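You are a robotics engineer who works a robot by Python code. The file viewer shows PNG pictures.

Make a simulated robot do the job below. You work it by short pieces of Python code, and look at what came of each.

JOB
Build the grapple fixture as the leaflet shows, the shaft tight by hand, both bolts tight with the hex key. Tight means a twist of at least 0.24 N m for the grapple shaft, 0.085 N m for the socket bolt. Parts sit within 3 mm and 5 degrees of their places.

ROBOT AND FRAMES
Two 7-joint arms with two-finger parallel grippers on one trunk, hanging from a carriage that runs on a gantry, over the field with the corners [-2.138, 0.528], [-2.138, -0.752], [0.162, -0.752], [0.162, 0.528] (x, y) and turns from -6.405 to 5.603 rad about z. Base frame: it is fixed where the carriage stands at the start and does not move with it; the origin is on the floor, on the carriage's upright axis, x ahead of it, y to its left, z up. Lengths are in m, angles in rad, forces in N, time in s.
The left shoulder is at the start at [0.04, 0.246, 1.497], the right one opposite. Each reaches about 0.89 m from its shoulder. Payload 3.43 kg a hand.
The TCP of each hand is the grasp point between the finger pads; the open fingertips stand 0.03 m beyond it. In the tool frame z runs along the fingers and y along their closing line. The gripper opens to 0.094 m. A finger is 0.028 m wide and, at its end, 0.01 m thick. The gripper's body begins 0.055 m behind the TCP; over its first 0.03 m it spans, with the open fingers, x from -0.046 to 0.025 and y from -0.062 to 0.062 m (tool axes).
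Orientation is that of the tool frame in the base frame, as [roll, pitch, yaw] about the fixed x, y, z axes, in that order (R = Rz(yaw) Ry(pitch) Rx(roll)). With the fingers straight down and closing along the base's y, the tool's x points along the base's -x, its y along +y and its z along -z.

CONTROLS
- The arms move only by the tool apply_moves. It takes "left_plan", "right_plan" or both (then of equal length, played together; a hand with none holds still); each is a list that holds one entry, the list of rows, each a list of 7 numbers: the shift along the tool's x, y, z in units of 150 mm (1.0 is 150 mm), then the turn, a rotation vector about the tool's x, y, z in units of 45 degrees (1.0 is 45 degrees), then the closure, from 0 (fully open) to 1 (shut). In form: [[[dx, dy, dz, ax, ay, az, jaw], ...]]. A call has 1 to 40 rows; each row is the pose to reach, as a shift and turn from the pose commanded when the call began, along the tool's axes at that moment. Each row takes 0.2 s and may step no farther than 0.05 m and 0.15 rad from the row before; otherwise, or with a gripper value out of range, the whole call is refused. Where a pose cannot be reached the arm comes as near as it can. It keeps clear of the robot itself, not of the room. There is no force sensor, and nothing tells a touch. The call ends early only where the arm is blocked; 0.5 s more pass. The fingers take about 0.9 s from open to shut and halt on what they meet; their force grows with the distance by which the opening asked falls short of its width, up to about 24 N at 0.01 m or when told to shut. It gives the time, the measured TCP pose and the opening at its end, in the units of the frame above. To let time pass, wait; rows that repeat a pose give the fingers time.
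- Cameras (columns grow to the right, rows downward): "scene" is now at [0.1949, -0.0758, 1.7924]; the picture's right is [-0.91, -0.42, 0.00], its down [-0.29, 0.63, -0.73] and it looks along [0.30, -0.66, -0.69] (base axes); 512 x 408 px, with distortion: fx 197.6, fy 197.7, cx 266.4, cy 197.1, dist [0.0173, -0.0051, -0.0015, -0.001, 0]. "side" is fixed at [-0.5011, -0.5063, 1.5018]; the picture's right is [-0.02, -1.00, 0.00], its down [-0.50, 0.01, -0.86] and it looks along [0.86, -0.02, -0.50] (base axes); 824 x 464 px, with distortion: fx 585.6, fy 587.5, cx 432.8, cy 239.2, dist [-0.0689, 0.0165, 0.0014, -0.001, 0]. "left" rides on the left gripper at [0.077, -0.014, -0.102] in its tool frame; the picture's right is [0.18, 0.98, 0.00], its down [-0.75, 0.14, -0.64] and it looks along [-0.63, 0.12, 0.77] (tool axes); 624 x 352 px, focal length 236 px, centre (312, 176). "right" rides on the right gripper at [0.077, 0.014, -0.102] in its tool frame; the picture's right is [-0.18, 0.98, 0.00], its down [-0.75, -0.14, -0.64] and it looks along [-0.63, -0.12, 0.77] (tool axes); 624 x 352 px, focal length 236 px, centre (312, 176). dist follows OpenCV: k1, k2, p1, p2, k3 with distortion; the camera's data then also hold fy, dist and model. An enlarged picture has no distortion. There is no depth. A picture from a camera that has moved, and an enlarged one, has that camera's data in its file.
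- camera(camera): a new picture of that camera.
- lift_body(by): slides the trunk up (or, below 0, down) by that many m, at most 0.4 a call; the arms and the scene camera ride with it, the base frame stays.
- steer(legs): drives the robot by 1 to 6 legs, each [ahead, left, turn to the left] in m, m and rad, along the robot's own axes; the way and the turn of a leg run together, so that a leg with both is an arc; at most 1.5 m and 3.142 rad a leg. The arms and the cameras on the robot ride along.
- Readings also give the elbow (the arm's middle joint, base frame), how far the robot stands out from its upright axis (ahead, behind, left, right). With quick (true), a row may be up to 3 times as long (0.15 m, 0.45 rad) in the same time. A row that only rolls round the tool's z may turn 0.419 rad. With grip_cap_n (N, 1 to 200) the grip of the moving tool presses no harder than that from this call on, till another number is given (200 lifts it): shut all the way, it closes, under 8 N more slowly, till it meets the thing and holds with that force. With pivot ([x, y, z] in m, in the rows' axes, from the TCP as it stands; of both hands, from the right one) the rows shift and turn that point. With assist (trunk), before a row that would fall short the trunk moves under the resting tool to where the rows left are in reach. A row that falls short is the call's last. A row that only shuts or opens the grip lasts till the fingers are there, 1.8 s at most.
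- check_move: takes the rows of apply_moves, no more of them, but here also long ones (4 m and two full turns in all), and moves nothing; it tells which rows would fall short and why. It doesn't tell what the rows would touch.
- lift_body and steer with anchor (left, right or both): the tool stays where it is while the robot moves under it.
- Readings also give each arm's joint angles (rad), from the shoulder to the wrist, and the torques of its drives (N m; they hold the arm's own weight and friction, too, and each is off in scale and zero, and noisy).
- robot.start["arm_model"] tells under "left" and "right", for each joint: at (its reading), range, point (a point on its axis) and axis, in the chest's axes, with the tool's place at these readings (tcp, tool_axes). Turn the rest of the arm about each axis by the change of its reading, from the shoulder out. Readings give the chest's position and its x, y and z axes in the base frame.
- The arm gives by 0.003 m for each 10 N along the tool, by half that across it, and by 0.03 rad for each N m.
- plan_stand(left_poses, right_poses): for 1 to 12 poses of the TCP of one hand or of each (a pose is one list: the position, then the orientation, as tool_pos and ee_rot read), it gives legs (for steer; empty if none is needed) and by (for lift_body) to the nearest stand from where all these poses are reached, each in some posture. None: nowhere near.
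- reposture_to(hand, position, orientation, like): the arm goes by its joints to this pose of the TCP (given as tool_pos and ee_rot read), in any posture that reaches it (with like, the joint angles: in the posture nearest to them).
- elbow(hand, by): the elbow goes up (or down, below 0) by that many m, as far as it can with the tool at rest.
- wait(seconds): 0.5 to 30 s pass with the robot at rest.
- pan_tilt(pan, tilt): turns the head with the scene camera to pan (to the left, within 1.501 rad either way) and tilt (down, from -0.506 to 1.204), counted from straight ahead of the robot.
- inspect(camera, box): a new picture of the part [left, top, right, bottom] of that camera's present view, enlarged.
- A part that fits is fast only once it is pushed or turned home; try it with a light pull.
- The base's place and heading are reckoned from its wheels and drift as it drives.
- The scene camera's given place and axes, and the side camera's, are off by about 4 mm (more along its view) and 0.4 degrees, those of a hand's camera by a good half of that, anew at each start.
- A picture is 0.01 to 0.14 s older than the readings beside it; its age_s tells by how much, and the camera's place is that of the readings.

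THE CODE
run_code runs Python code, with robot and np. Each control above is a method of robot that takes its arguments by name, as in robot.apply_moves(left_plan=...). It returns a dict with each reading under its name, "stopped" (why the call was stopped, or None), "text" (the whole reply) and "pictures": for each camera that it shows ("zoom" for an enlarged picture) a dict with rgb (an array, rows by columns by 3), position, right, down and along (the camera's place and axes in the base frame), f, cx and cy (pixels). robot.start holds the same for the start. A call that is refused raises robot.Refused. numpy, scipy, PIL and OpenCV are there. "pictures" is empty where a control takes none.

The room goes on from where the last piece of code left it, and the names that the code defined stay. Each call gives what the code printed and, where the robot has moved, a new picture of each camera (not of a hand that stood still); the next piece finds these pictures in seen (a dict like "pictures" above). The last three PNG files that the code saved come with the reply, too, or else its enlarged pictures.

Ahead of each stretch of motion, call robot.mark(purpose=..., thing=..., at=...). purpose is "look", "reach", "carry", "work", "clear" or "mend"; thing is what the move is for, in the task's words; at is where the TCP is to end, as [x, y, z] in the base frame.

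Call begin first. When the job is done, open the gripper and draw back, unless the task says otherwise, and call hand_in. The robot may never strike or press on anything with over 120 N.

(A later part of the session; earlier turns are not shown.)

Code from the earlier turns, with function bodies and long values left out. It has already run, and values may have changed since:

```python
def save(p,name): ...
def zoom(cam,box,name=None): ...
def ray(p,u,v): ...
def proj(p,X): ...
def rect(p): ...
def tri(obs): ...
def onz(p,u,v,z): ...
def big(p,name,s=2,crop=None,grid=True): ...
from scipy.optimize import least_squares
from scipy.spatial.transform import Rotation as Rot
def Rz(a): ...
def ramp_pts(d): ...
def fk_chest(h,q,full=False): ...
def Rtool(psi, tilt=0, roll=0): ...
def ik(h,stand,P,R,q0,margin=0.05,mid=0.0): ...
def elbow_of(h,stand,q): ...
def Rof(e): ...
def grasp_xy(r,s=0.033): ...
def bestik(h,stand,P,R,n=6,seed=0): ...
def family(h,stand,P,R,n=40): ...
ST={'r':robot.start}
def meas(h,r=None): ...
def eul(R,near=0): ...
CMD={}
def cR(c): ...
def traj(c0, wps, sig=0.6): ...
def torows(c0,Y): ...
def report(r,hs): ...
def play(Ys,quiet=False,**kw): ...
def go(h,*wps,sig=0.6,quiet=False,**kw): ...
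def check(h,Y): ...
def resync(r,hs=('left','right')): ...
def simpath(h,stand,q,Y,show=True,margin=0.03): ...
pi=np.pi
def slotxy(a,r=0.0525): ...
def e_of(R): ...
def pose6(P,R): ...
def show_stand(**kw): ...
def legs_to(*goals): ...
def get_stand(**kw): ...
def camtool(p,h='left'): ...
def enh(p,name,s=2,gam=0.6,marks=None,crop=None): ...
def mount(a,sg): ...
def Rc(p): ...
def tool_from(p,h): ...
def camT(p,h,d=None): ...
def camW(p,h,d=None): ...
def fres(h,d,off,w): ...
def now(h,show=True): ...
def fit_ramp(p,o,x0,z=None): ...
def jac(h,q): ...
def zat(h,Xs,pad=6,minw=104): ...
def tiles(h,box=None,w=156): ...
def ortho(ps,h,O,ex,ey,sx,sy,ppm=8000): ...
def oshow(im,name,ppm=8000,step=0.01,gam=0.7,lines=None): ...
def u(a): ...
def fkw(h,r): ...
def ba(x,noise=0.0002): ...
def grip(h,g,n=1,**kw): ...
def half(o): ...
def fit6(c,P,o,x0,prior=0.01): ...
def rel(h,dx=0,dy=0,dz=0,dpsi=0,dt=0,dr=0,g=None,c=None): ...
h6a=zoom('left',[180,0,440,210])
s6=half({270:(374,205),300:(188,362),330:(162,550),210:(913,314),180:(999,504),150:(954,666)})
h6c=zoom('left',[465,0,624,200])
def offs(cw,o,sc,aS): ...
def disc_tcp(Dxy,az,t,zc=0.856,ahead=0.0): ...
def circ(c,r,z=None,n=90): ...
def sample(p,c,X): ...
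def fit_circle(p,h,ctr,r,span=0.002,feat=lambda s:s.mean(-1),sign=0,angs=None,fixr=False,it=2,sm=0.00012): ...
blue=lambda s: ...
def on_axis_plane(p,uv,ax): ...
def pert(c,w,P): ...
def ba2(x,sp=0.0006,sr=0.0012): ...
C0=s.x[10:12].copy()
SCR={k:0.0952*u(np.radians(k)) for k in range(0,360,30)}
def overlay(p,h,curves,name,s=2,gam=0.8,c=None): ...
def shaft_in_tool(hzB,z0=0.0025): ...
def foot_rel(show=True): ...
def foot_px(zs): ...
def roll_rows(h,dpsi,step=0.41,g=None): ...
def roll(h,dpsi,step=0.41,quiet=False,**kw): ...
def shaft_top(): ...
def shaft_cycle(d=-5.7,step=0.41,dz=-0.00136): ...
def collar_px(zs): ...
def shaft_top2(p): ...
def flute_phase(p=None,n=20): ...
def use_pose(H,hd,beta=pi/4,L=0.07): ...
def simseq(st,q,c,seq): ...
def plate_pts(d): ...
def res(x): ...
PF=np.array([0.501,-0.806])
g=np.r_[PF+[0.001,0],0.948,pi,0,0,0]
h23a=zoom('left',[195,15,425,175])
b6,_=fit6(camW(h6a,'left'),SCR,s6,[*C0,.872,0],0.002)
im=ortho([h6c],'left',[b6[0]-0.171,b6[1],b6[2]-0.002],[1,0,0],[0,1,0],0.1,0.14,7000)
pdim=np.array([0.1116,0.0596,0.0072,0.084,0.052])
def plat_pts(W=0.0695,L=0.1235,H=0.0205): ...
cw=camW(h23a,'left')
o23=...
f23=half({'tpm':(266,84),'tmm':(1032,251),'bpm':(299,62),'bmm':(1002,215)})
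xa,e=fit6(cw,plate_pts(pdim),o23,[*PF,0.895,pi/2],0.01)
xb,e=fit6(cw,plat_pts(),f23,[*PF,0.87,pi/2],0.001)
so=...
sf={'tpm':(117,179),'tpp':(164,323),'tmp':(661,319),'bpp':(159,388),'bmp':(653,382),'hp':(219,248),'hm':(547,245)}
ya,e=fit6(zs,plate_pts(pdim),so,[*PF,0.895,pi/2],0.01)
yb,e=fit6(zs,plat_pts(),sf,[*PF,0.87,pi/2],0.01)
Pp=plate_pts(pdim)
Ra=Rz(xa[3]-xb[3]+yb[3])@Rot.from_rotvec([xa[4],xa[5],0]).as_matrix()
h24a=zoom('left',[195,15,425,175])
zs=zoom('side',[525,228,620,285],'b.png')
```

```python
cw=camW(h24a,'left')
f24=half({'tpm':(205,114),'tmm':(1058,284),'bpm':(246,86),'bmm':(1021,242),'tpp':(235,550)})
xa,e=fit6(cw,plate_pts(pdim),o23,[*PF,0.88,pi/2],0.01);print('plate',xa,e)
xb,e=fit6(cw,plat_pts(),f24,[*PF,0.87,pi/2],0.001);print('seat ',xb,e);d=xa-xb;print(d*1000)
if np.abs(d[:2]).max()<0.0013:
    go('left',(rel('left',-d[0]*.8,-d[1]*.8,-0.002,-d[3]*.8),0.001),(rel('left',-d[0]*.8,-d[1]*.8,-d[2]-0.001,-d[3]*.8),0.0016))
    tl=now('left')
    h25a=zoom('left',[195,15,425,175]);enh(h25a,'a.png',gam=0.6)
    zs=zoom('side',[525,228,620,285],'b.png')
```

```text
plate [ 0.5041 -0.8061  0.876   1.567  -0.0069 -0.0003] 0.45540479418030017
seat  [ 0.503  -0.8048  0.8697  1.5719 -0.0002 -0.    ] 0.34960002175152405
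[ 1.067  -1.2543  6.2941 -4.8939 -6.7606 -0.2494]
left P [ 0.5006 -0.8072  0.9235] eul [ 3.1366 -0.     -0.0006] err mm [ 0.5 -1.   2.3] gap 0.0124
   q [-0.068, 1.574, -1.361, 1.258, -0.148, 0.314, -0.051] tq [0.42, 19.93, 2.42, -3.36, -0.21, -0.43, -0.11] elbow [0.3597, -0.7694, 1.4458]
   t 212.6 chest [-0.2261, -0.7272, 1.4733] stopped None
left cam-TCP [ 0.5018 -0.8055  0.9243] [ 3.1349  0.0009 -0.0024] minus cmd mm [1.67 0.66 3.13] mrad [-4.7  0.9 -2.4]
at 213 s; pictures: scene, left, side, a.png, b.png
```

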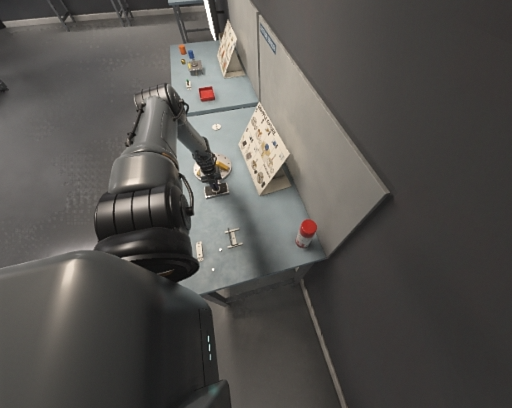

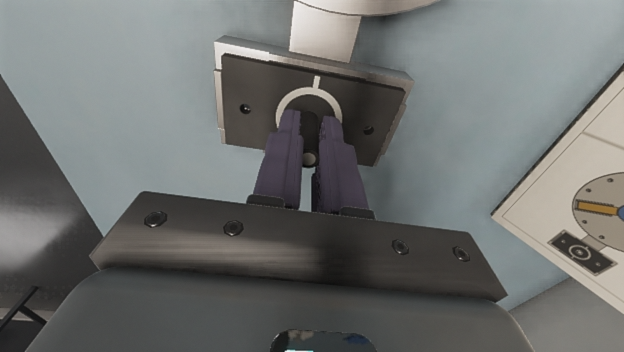

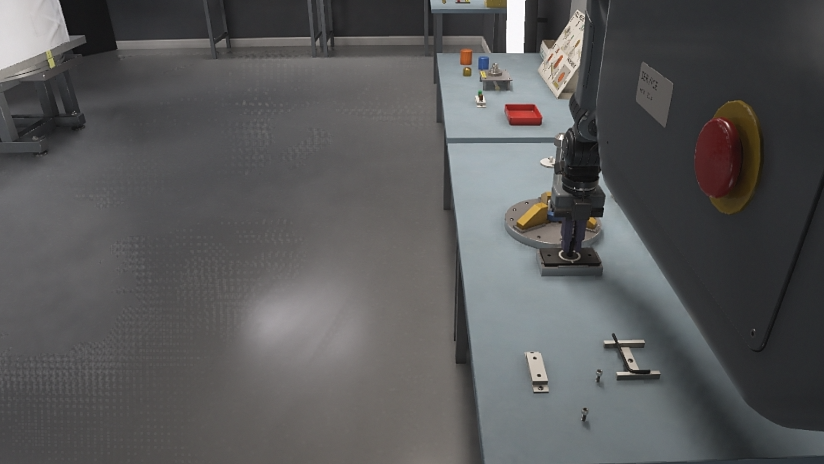

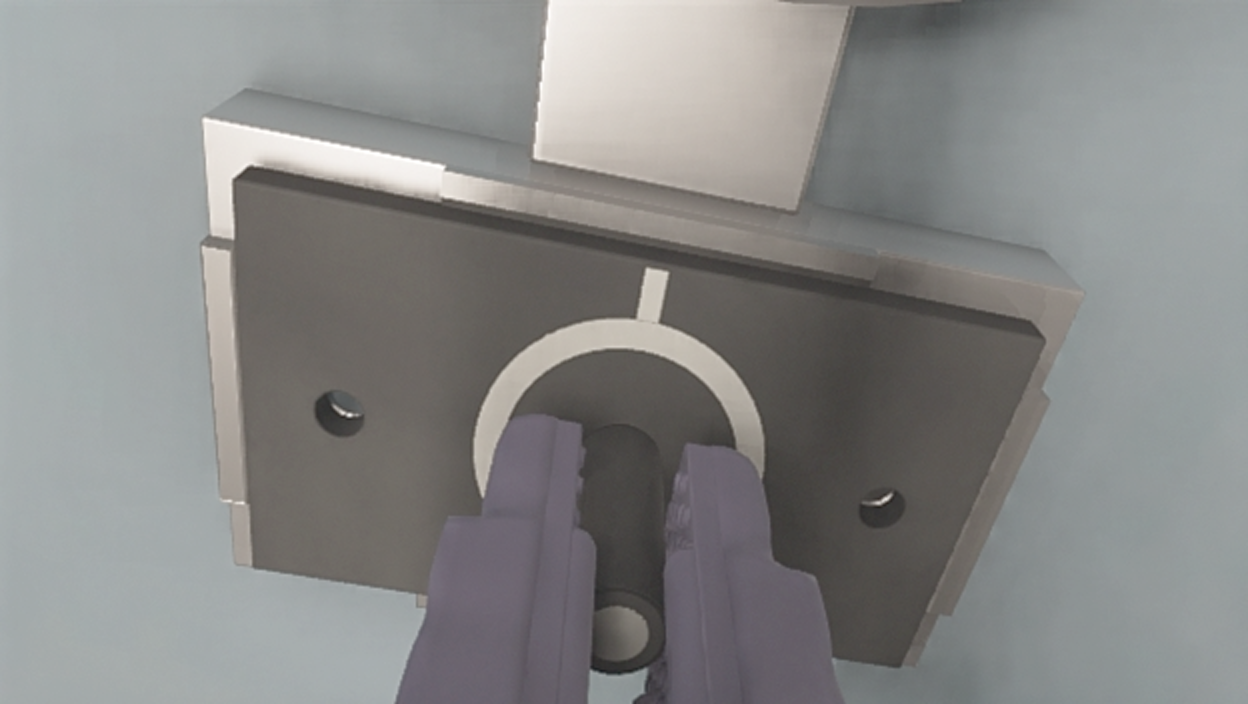

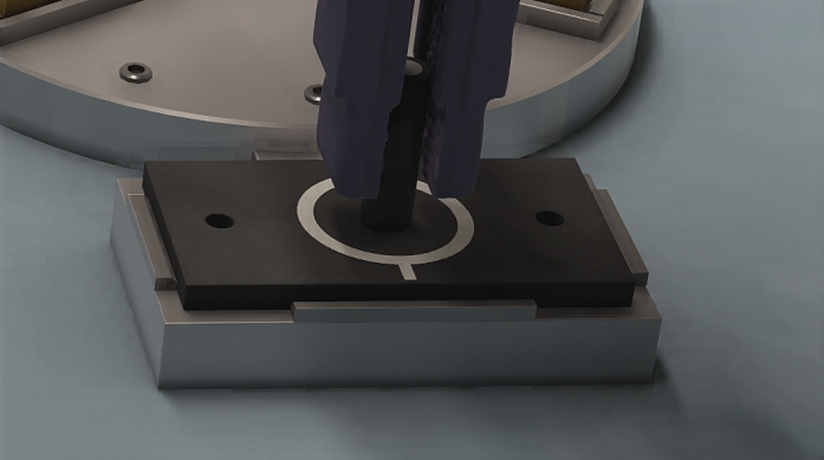

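```python
robot.mark(purpose="clear",thing="target plate",at=[*map(float,CMD['left'][:3]+[0,0,.05])])
grip('left',0.04)
tl=now('left')
h26a=zoom('left',[195,15,425,175]);enh(h26a,'a.png',gam=0.6)
zs=zoom('side',[525,228,620,285],'b.png')
```

```text
left P [ 0.5021 -0.8057  0.9211] eul [ 3.1366 -0.     -0.0026] err mm [ 2.   0.5 -0.1] gap 0.0403
   q [-0.068, 1.569, -1.361, 1.253, -0.15, 0.314, -0.052] tq [0.87, 21.64, 1.84, -3.3, -0.08, -0.01, 0.05] elbow [0.3593, -0.7729, 1.4406]
   t 213.4 chest [-0.2261, -0.7271, 1.473] stopped None
left cam-TCP [ 0.5019 -0.8065  0.9219] [ 3.1365  0.0001 -0.0011] minus cmd mm [ 1.77 -0.3   0.69] mrad [-3.   0.1 -1.1]
at 213 s; pictures: scene, left, side, a.png, b.png
```

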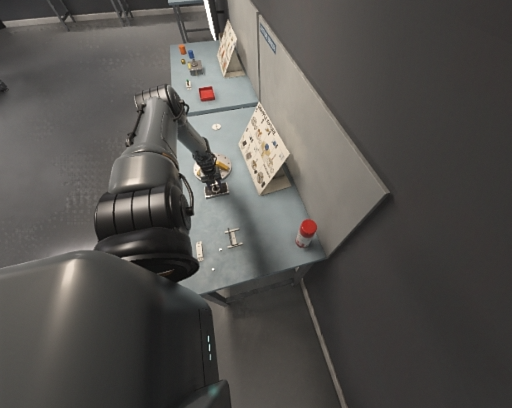

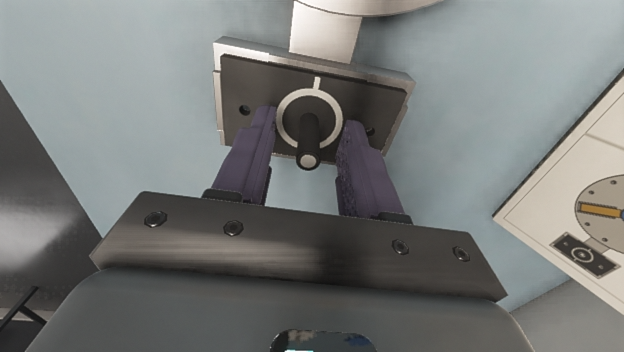

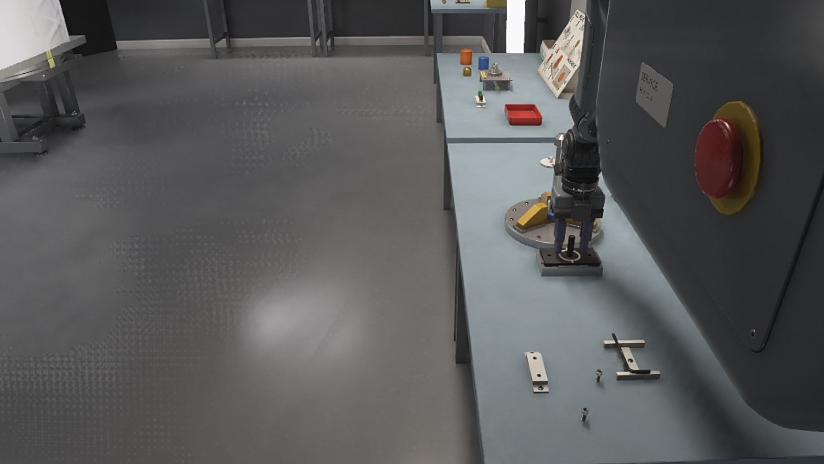

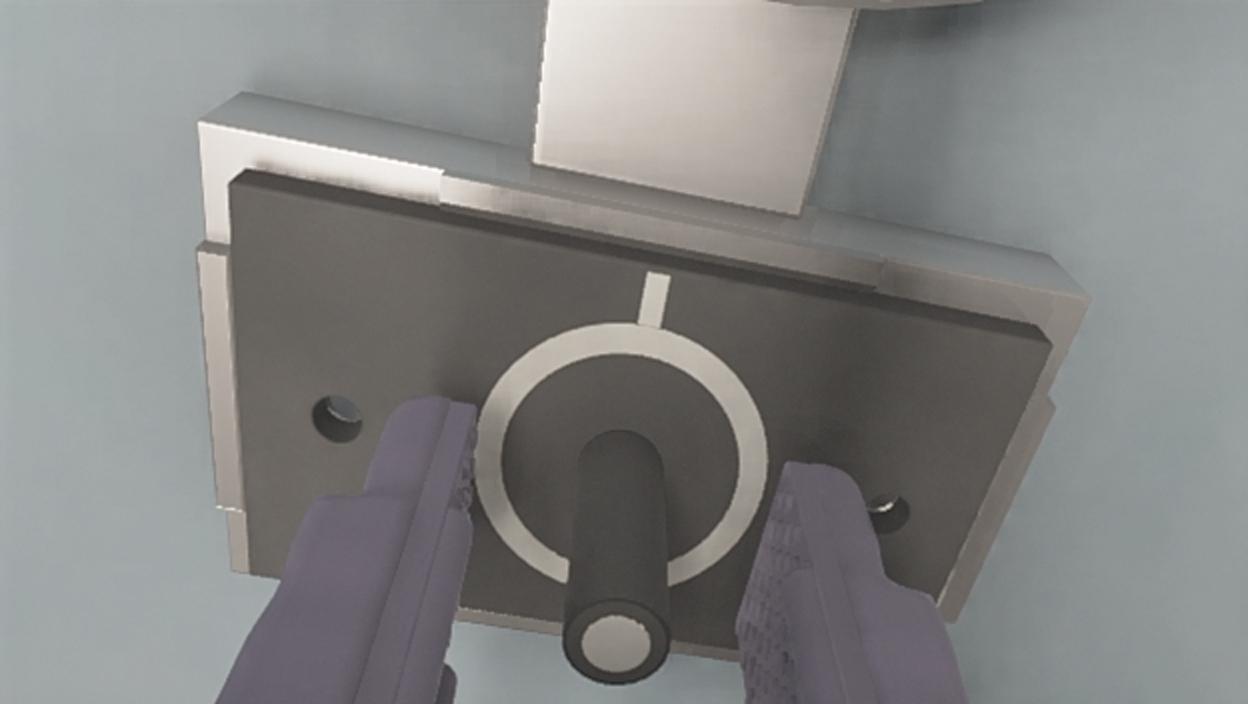

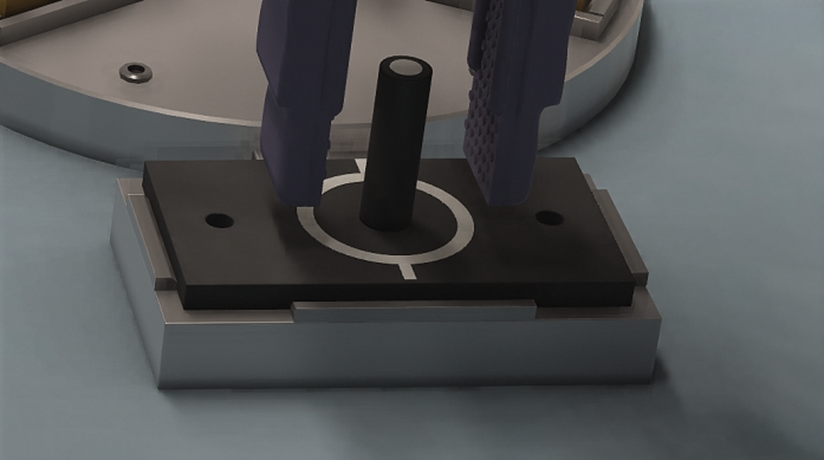

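```python
cw=camW(h26a,'left')
o26=half({'tpm':(229,186),'tmm':(1052,346),'bpm':(246,169),'bmm':(1037,326),'hp':(337.5,419),'post':(616,643.5)})
f26=half({'tpm':(198,122),'tmm':(1091,298),'bpm':(242,92),'bmm':(1050,254),'tpp':(231,571)})
xa,e=fit6(cw,plate_pts(pdim),o26,[*PF,0.87,pi/2],0.003);print('plate',xa,e)
xb,e=fit6(cw,plat_pts(),f26,[*PF,0.87,pi/2],0.001);print('seat ',xb,e);print((xa-xb)*1000)
zb1=zoom('side',[571,360,627,392]);zb2=zoom('side',[557,399,613,431])
enh(zb1,'a.png',s=1.5);enh(zb2,'b.png',s=1.5)
hh=zoom('left',[193,80,297,139]);enh(hh,'c.png',gam=0.5)
```

```text
plate [ 0.5031 -0.8066  0.8717  1.5683  0.0011  0.0025] 0.518389274698213
seat  [ 0.503  -0.8069  0.8717  1.572  -0.0002  0.0003] 0.46924393129405706
[ 0.0151  0.2942 -0.0482 -3.6944  1.2877  2.2144]
at 213 s; pictures: a.png, b.png, c.png
```

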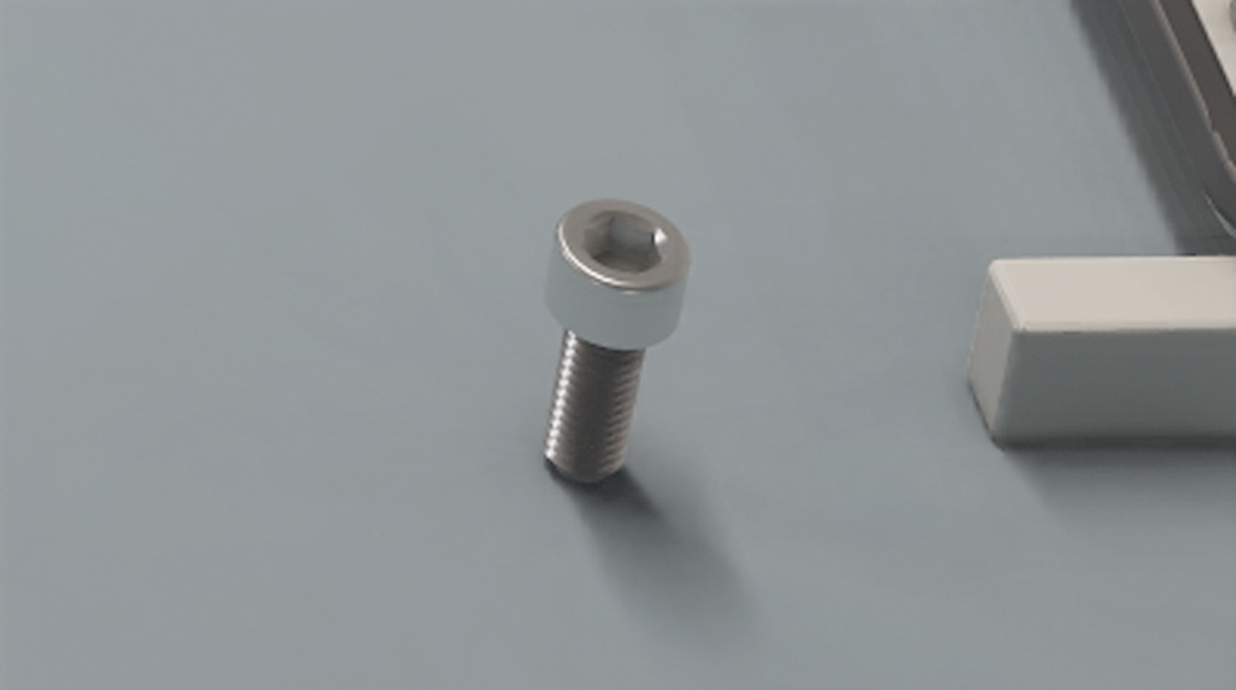

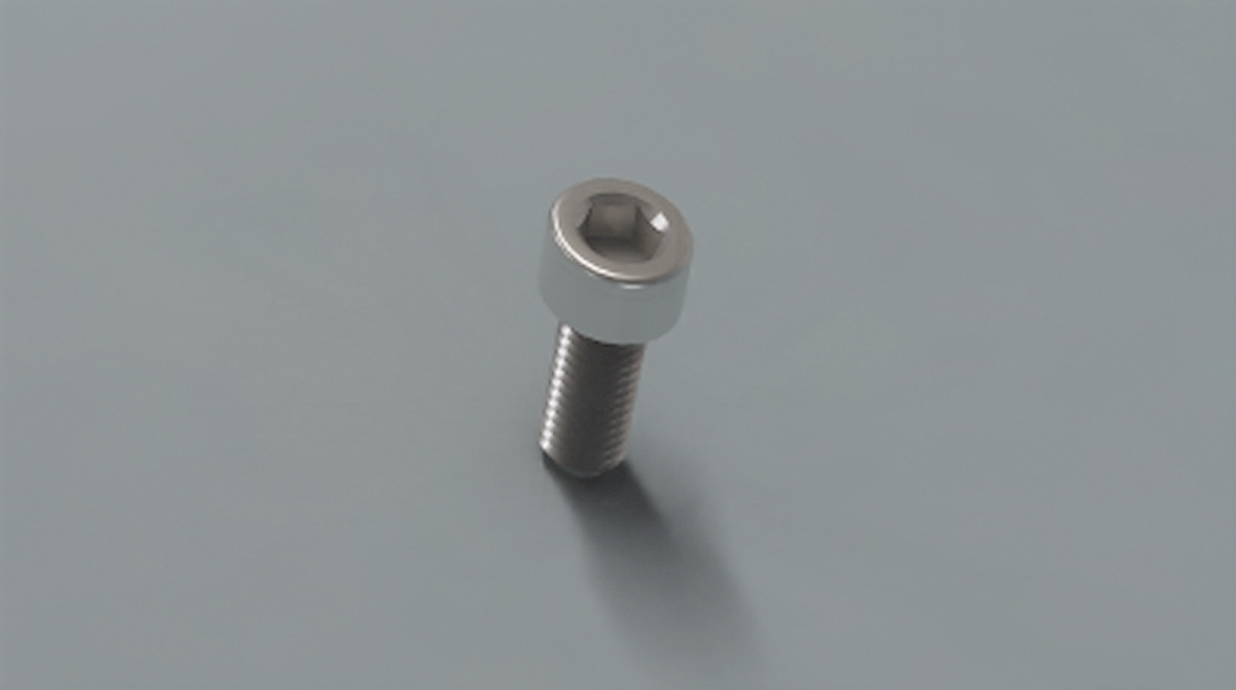

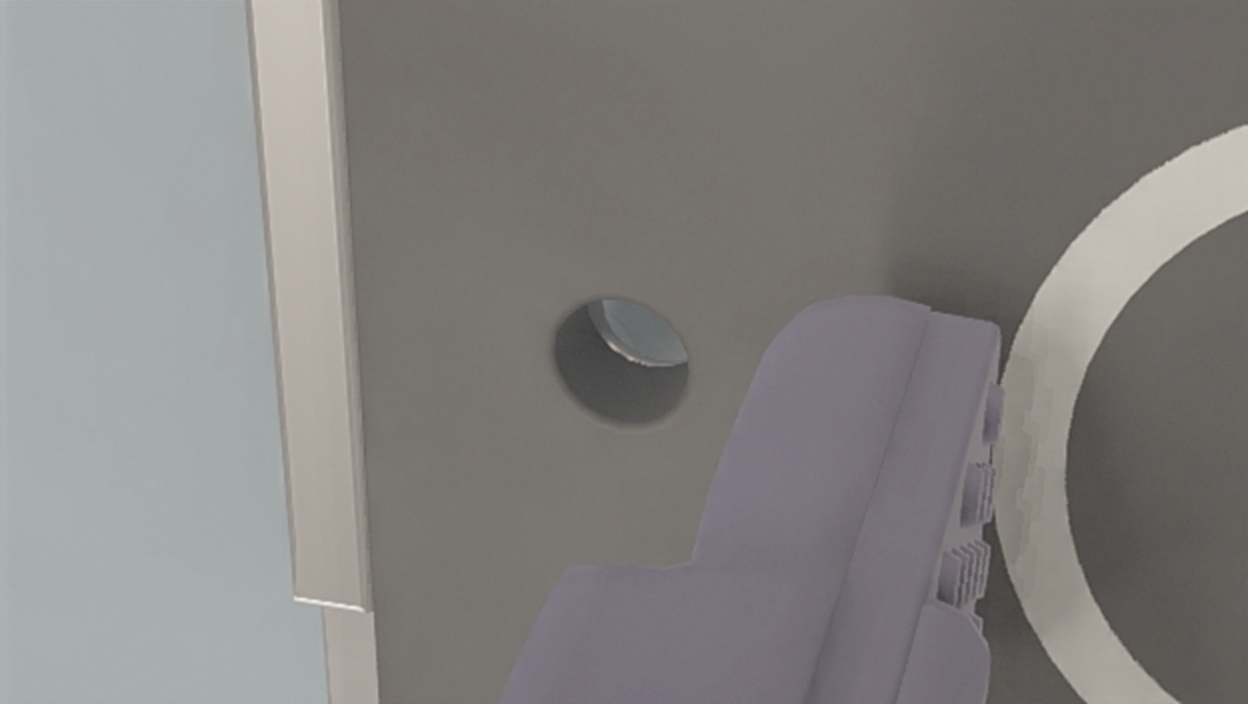

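```python
PF=xa[:2].copy();B1=np.array([0.1705,-0.780]);psB=2*pi-0.42
c=CMD['left'].copy()
W=[(rel('left',dz=0.04),0.009),(rel('left',-0.03,0,0.065,0.25),0.02,0.14),([B1[0]+.02,B1[1],0.975,psB-.25,0,0,0.035],0.03,0.14),([*B1,0.925,psB,0,0,0.035],0.01)]
Y=traj(CMD['left'],W);tx=robot.check_move(left_plan=[torows(CMD['left'],Y)])['text'];print(len(Y),tx)
robot.mark(purpose="reach",thing="first socket bolt",at=[*map(float,B1),0.8965])
if tx.startswith('every'):
    play({'left':Y});tl=now('left')
    hb=zoom('left',[258,70,362,129]);enh(hb,'a.png',gam=0.8)
    zsP=zoom('side',[525,228,620,285],'b.png')
```

```text
30 every row is in reach
left P [ 0.1694 -0.7798  0.9262] eul [ 5.8646 -0.003   0.0066] err mm [-1.1  0.2  1.2] gap 0.0353
   q [0.098, 1.522, -1.613, 2.152, -0.077, -0.627, 2.77] tq [0.75, 13.95, 0.75, 3.71, -0.13, 0.04, 0.08] elbow [0.3574, -0.7684, 1.4261]
   t 219.7 chest [-0.2262, -0.7271, 1.4731] stopped None
left cam-TCP [ 0.1696 -0.7797  0.9267] [ 5.8644 -0.0054  0.0039] minus cmd mm [-0.92  0.31  1.75] mrad [ 1.2 -5.4  3.9]
at 220 s; pictures: scene, left, side, a.png, b.png
```

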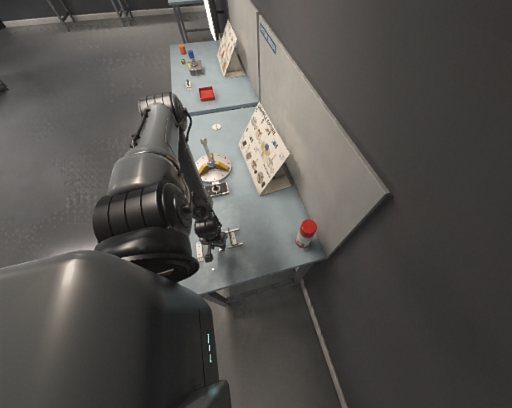

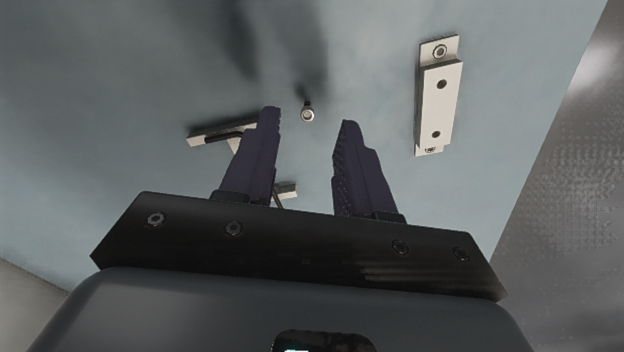

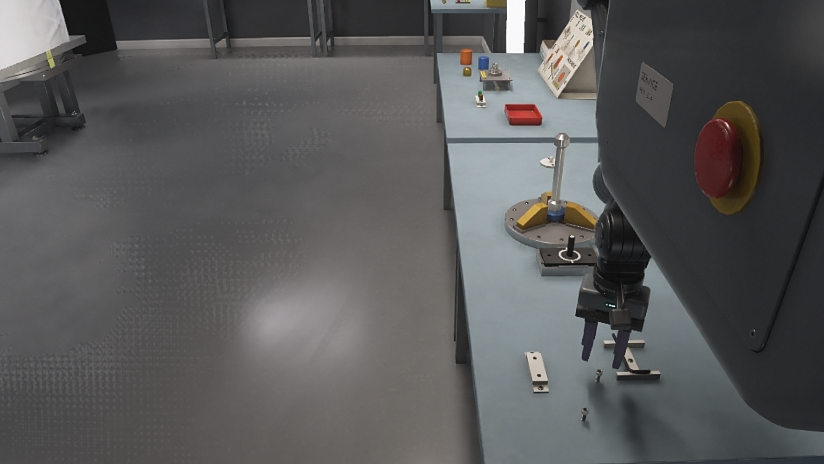

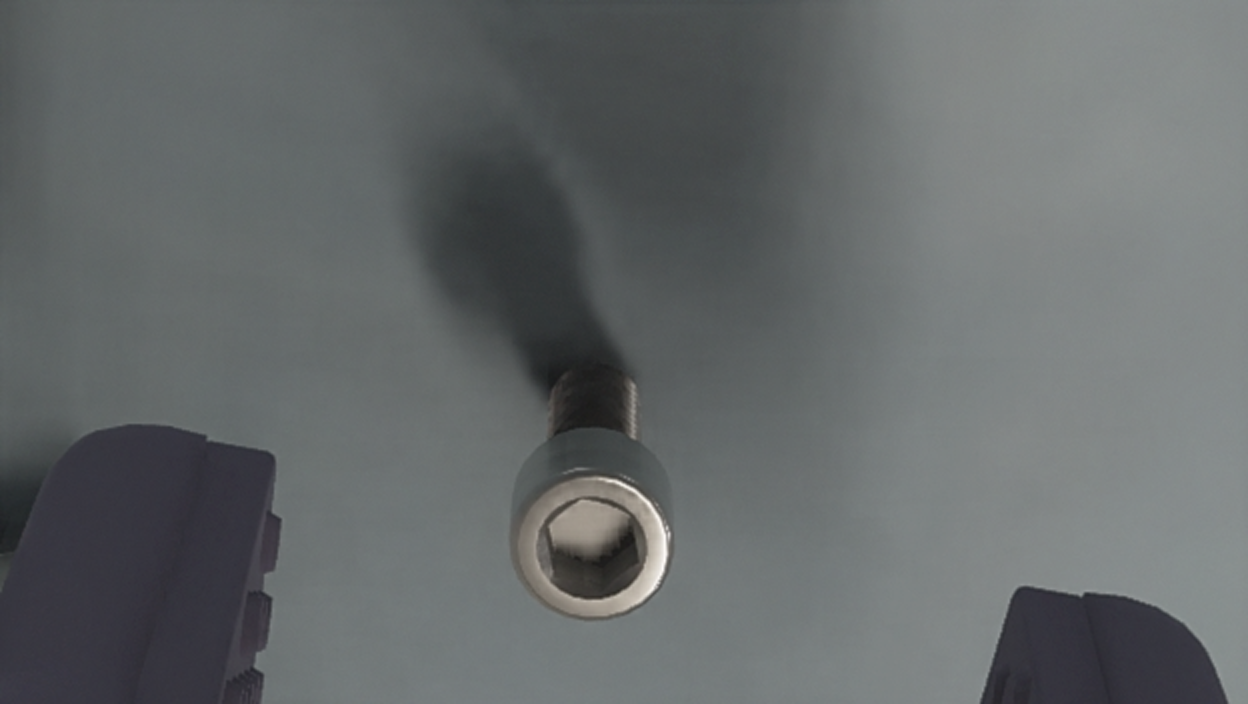

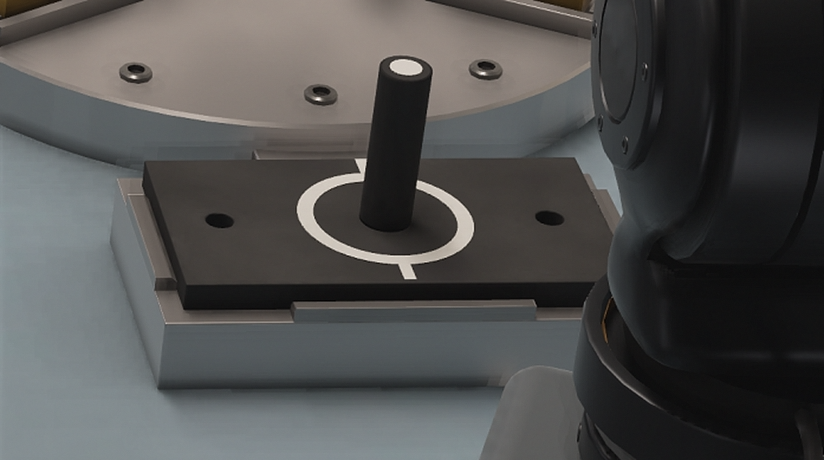

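```python
def bolt_top(p,X0,cam=None):
    c=cam or camW(p,'left')
    a,ra,ea=fit_circle(c,None,X0,0.0033,span=0.0008,sign=0,it=3,sm=0.00006)
    return a,ra,ea
X=onz(camW(hb,'left'),591.5/2,548/2,0.8728);print(X,bolt_top(hb,X))
overlay(hb,'left',[circ(X,0.0033,n=24),circ(X-[0,0,.0005],0.005,n=30),circ(X-[0,0,.006],0.005,n=30),circ(X-[0,0,.021],0.003,n=20)],'b.png')
d=X+[0,0,0.0245]-tl[:3];print(d)
go('left',(rel('left',d[0],d[1],-0.01,0,-tl[4],-tl[5]),0.005),(rel('left',*d,0,-tl[4],-tl[5],g=0.03),0.004))
tl=now('left')
hb=zoom('left',[258,95,362,154]);enh(hb,'a.png',gam=0.8)
zb1=zoom('side',[571,355,627,387],'c.png')
```

```text
[ 0.1693 -0.7805  0.8728] (array([ 0.1695, -0.7804,  0.8728]), np.float64(0.003221273434351559), np.float64(5.515647761045075e-05))
[-0.0003 -0.0008 -0.0294]
left P [ 0.1684 -0.7815  0.8951] eul [ 5.8636  0.005  -0.0046] err mm [-1.8 -0.7 -0.5] gap 0.0305
   q [0.084, 1.44, -1.613, 2.056, -0.047, -0.62, 2.754] tq [-0.25, 12.62, 0.05, 4.63, -0.01, -0.05, 0.07] elbow [0.3486, -0.7735, 1.3994]
   t 222.4 chest [-0.2262, -0.7271, 1.4731] stopped None
left cam-TCP [ 0.1703 -0.7806  0.8963] [ 5.8624  0.0063 -0.0036] minus cmd mm [0.08 0.14 0.78] mrad [-0.8  0.9  0.3]
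at 222 s; pictures: scene, left, side, b.png, a.png, c.png
```

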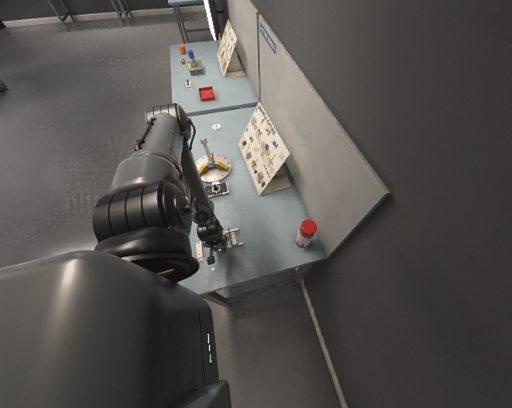

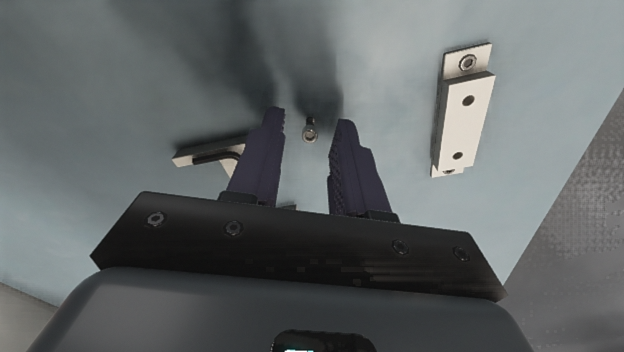

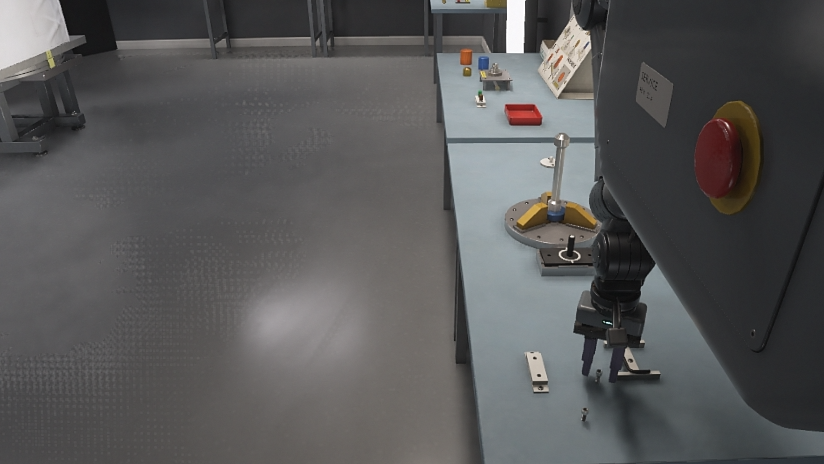

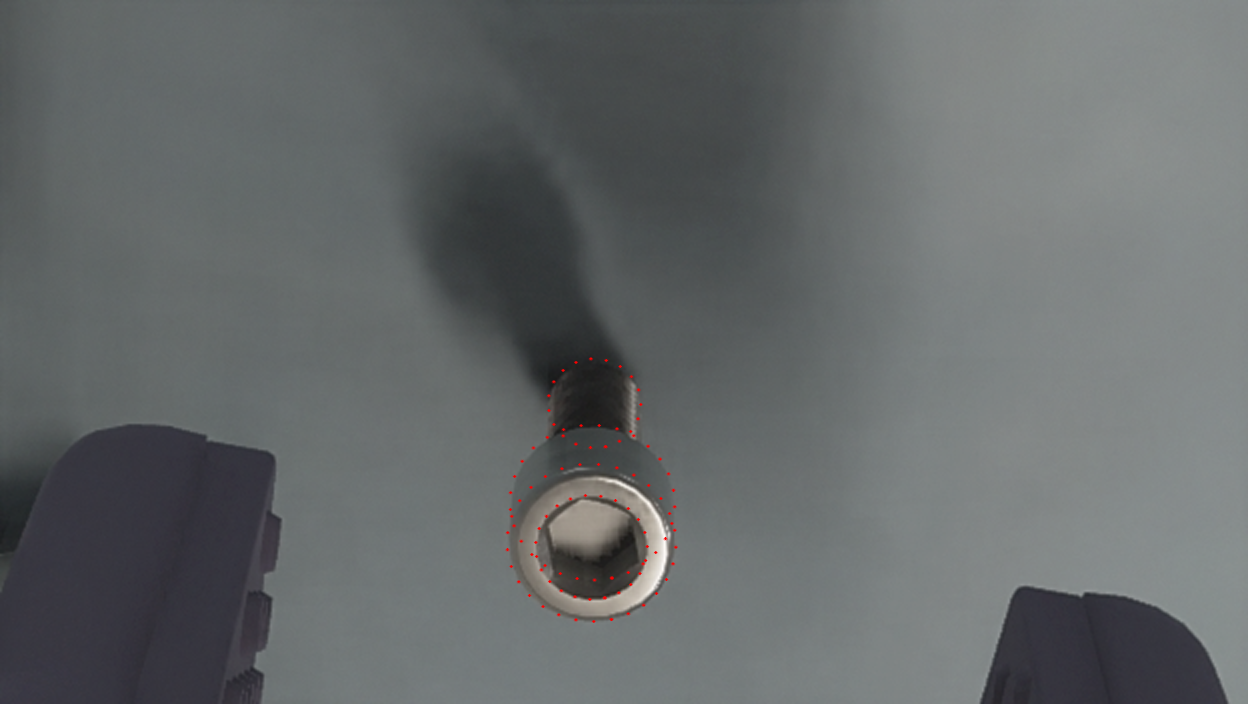

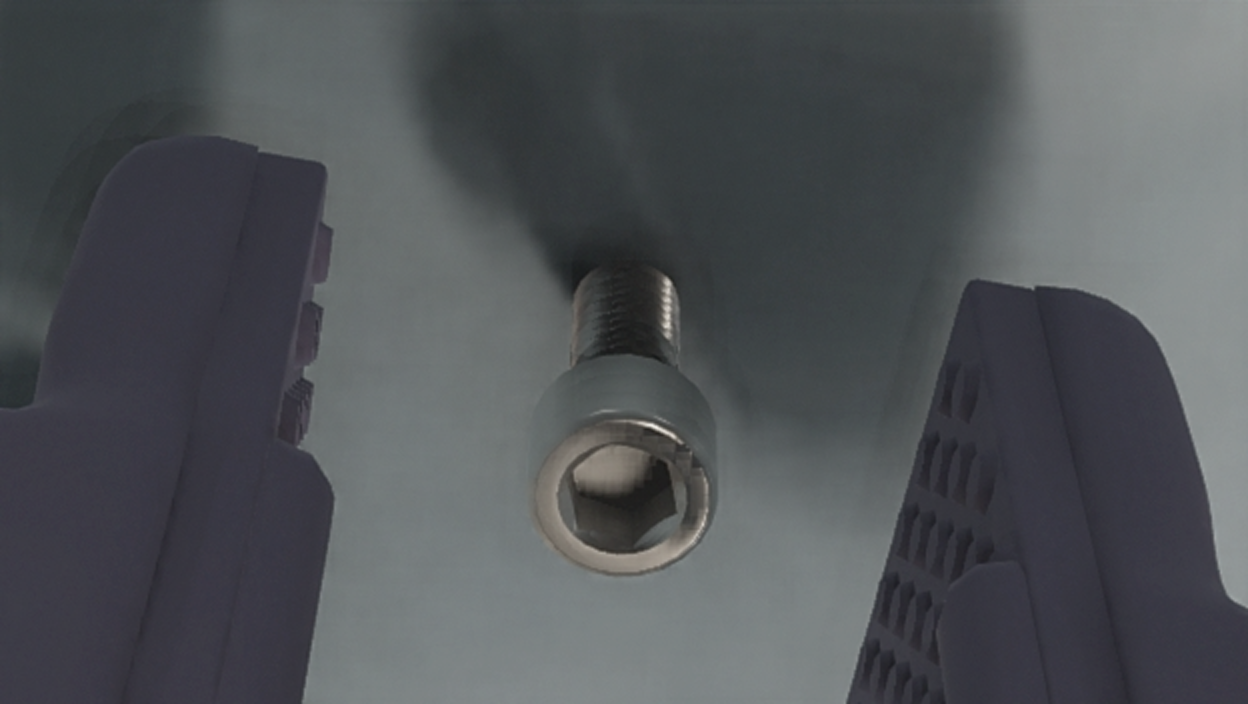

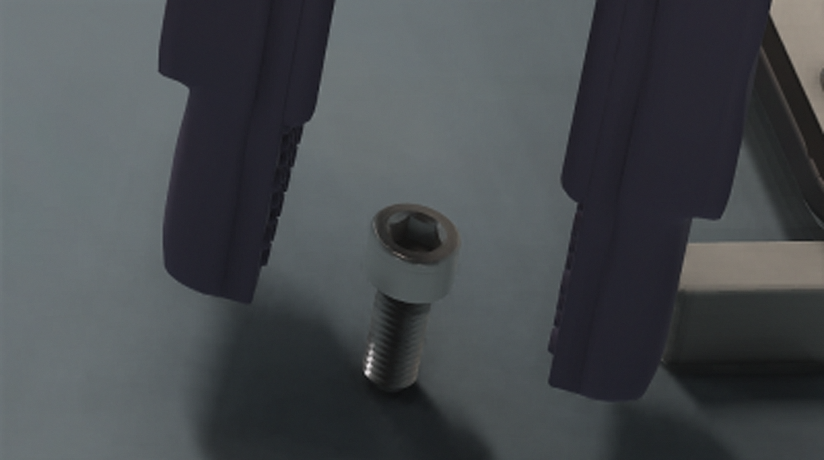

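```python
def side_in_tool(ps_,tl,refs):
    # side camera in tool axes, shifted so that known tool points fall on their pixels
    R=cR(tl);c=dict(ps_,position=R.T@(ps_['position']-tl[:3]),right=R.T@ps_['right'],down=R.T@ps_['down'],along=R.T@ps_['along'])
    def res(x): return np.r_[np.concatenate([proj(dict(c,position=c['position']+x),np.array(X))-uv for X,uv in refs]),x/0.01]
    s=least_squares(res,np.zeros(3),x_scale=1e-3);return dict(c,position=c['position']+s.x),s.x,s.fun[:-3]
g=ST['r']['left_finger_gap']/2+0.0009
cs_,sh_,e=side_in_tool(zb1,tl,[((0.0134,g,0.0296),(251,303)),((0.0134,-g,0.0296),(550,386))]);print(sh_,e)
cT=camT(hb,'left')
print(tri([(cT,623.5/2,498/2),(cs_,416,231)]))
print('corners in hand picture',proj(cT,np.array([[0.0134,g,0.0296],[0.0134,-g,0.0296]]))*2)
```

```text
[ 0.0019 -0.0022 -0.0045] [-0.3403  0.7235  0.3375 -0.7174]
(array([0.0007, 0.001 , 0.0244]), array([0.0001, 0.0001]))
corners in hand picture [[969.3493 276.8173]
 [327.8354 162.9206]]
at 222 s; pictures: none, as the robot has not moved
```

```python
d=cR(tl)@[0.0006,0.0009,0]
go('left',(rel('left',*d,g=0.02),0.002),quiet=True)
hb=zoom('left',[258,95,362,154]);cT=camT(hb,'left');print(bolt_top(hb,[0,0,0.0244],cT))
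grip('left',0.0,grip_cap_n=6)
tl=now('left')
hb=zoom('left',[258,95,362,154]);cT=camT(hb,'left');print(bolt_top(hb,[0,0,0.0244],cT))
def bolt_model(X,n=(0,0,1)):
    X=np.array(X);n=np.array(n,float)
    return [circ(X,0.0033,n=24),circ(X+n*.006,0.005,n=30),circ(X+n*.0213,0.003,n=20)]
overlay(hb,'left',bolt_model([0,0,0.0244]),'a.png',c=cT)
zb1=zoom('side',[571,355,627,387],'c.png')
```

```text
(array([-0.0001, -0.0005,  0.0244]), np.float64(0.003216999683724042), np.float64(6.563236463451652e-05))
left P [ 0.1703 -0.7806  0.8954] eul [ 5.8636  0.005  -0.0046] err mm [ 0.2 -0.9 -0.1] gap 0.0096
   q [0.08, 1.44, -1.614, 2.056, -0.04, -0.62, 2.751] tq [-0.37, 13.64, 0.67, 4.46, -0.02, 0.12, 0.11] elbow [0.3501, -0.7698, 1.3971]
   t 225.7 chest [-0.2262, -0.7271, 1.4731] stopped None
left cam-TCP [ 0.171  -0.779   0.8948] [ 5.8621  0.0056 -0.0039] minus cmd mm [ 0.98  0.64 -0.77] mrad [-1.1  0.2 -0. ]
(array([ 0.0003, -0.0001,  0.0244]), np.float64(0.0028117241468834466), np.float64(0.00011168945169406875))
at 226 s; pictures: scene, left, side, a.png, c.png
```

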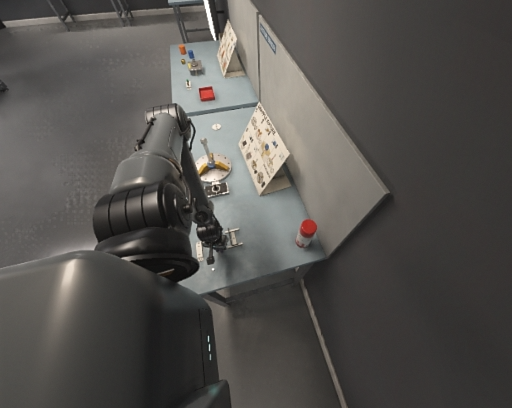

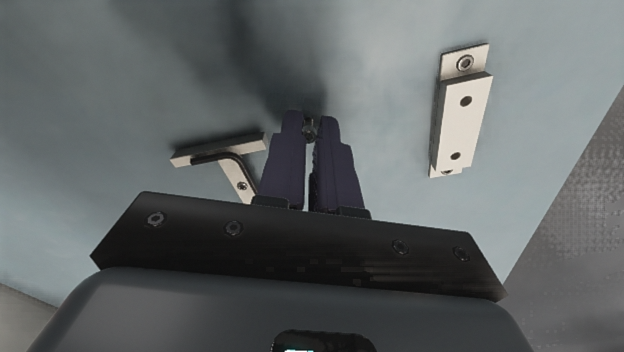

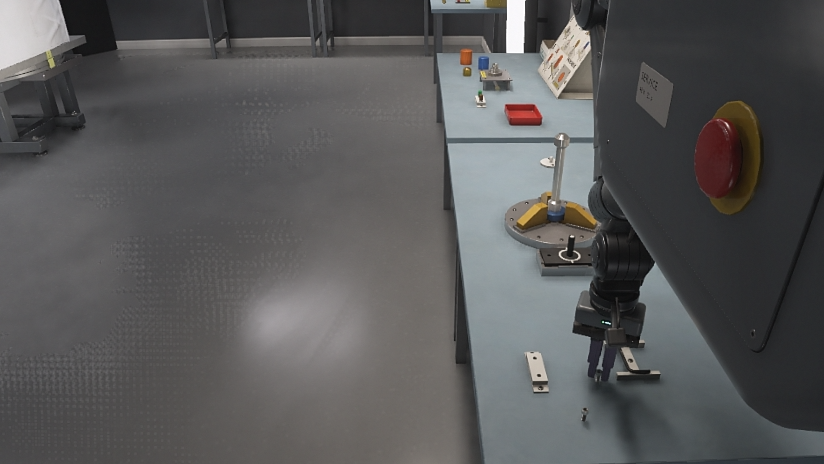

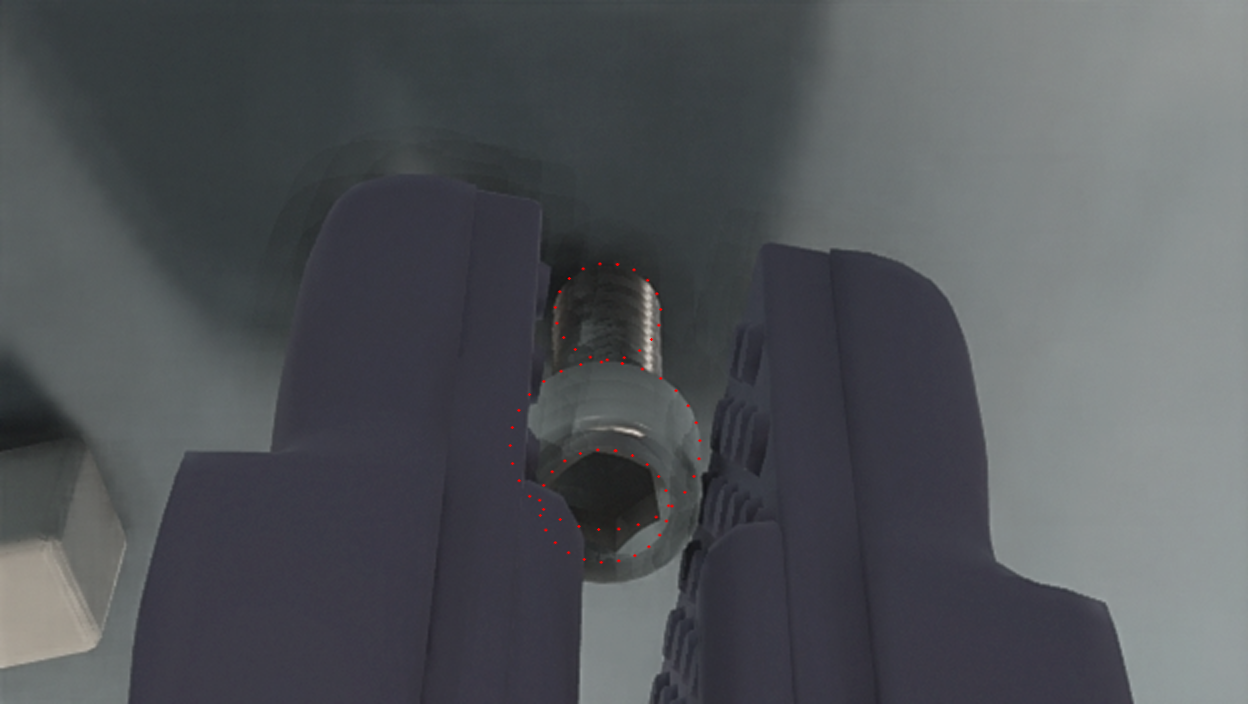

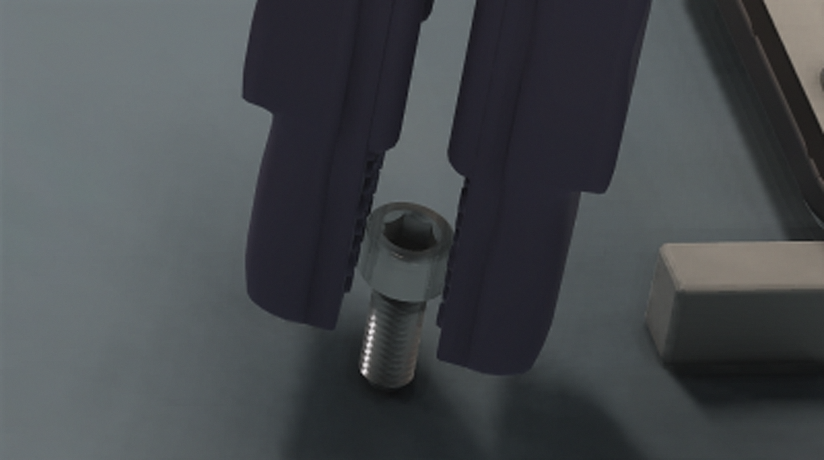

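```python
H1=PF+0.042*u(xa[3])[:2];H2=PF-0.042*u(xa[3])[:2];print(H1,H2)
c=CMD['left'].copy();g=np.r_[H1,0.935,psB+0.1,0.002,0,0]
W=[(rel('left',dz=0.025),0.008),(rel('left',0.04,0.005,0.065),0.02),(rel('left',-0.02,0.0,0.03,c=g),0.032),(g,0.007)]
Y=traj(CMD['left'],W,0.7);tx=robot.check_move(left_plan=[torows(CMD['left'],Y)])['text'];print(len(Y),tx)
robot.mark(purpose="carry",thing="first socket bolt",at=[*map(float,H1),0.913])
if tx.startswith('every'):
    play({'left':Y});tl=now('left')
    hb=zoom('left',[258,85,362,144]);overlay(hb,'left',bolt_model([0,0,0.0244]),'a.png',c=camT(hb,'left'),gam=0.55)
    h27=zoom('left',[130,30,400,200]);enh(h27,'b.png',gam=0.6)
    zsb=zoom('side',[522,235,578,267],'c.png')
```

```text
[ 0.5032 -0.7646] [ 0.503  -0.8486]
22 every row is in reach
left P [ 0.5027 -0.7641  0.9347] eul [5.9586 0.001  0.0046] err mm [-0.5  0.5 -0.3] gap 0.0096
   q [0.129, 1.616, -1.695, 1.3, -0.009, 0.312, 2.81] tq [-0.09, 20.91, 0.47, -3.66, -0.05, 0.04, 0.02] elbow [0.3613, -0.764, 1.4575]
   t 230.4 chest [-0.226, -0.7269, 1.4731] stopped None
left cam-TCP [ 0.5029 -0.7637  0.9349] [5.9588 0.0009 0.0038] minus cmd mm [-0.27  0.94 -0.08] mrad [-4.4 -1.1  3.8]
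at 230 s; pictures: scene, left, side, a.png, b.png, c.png
```

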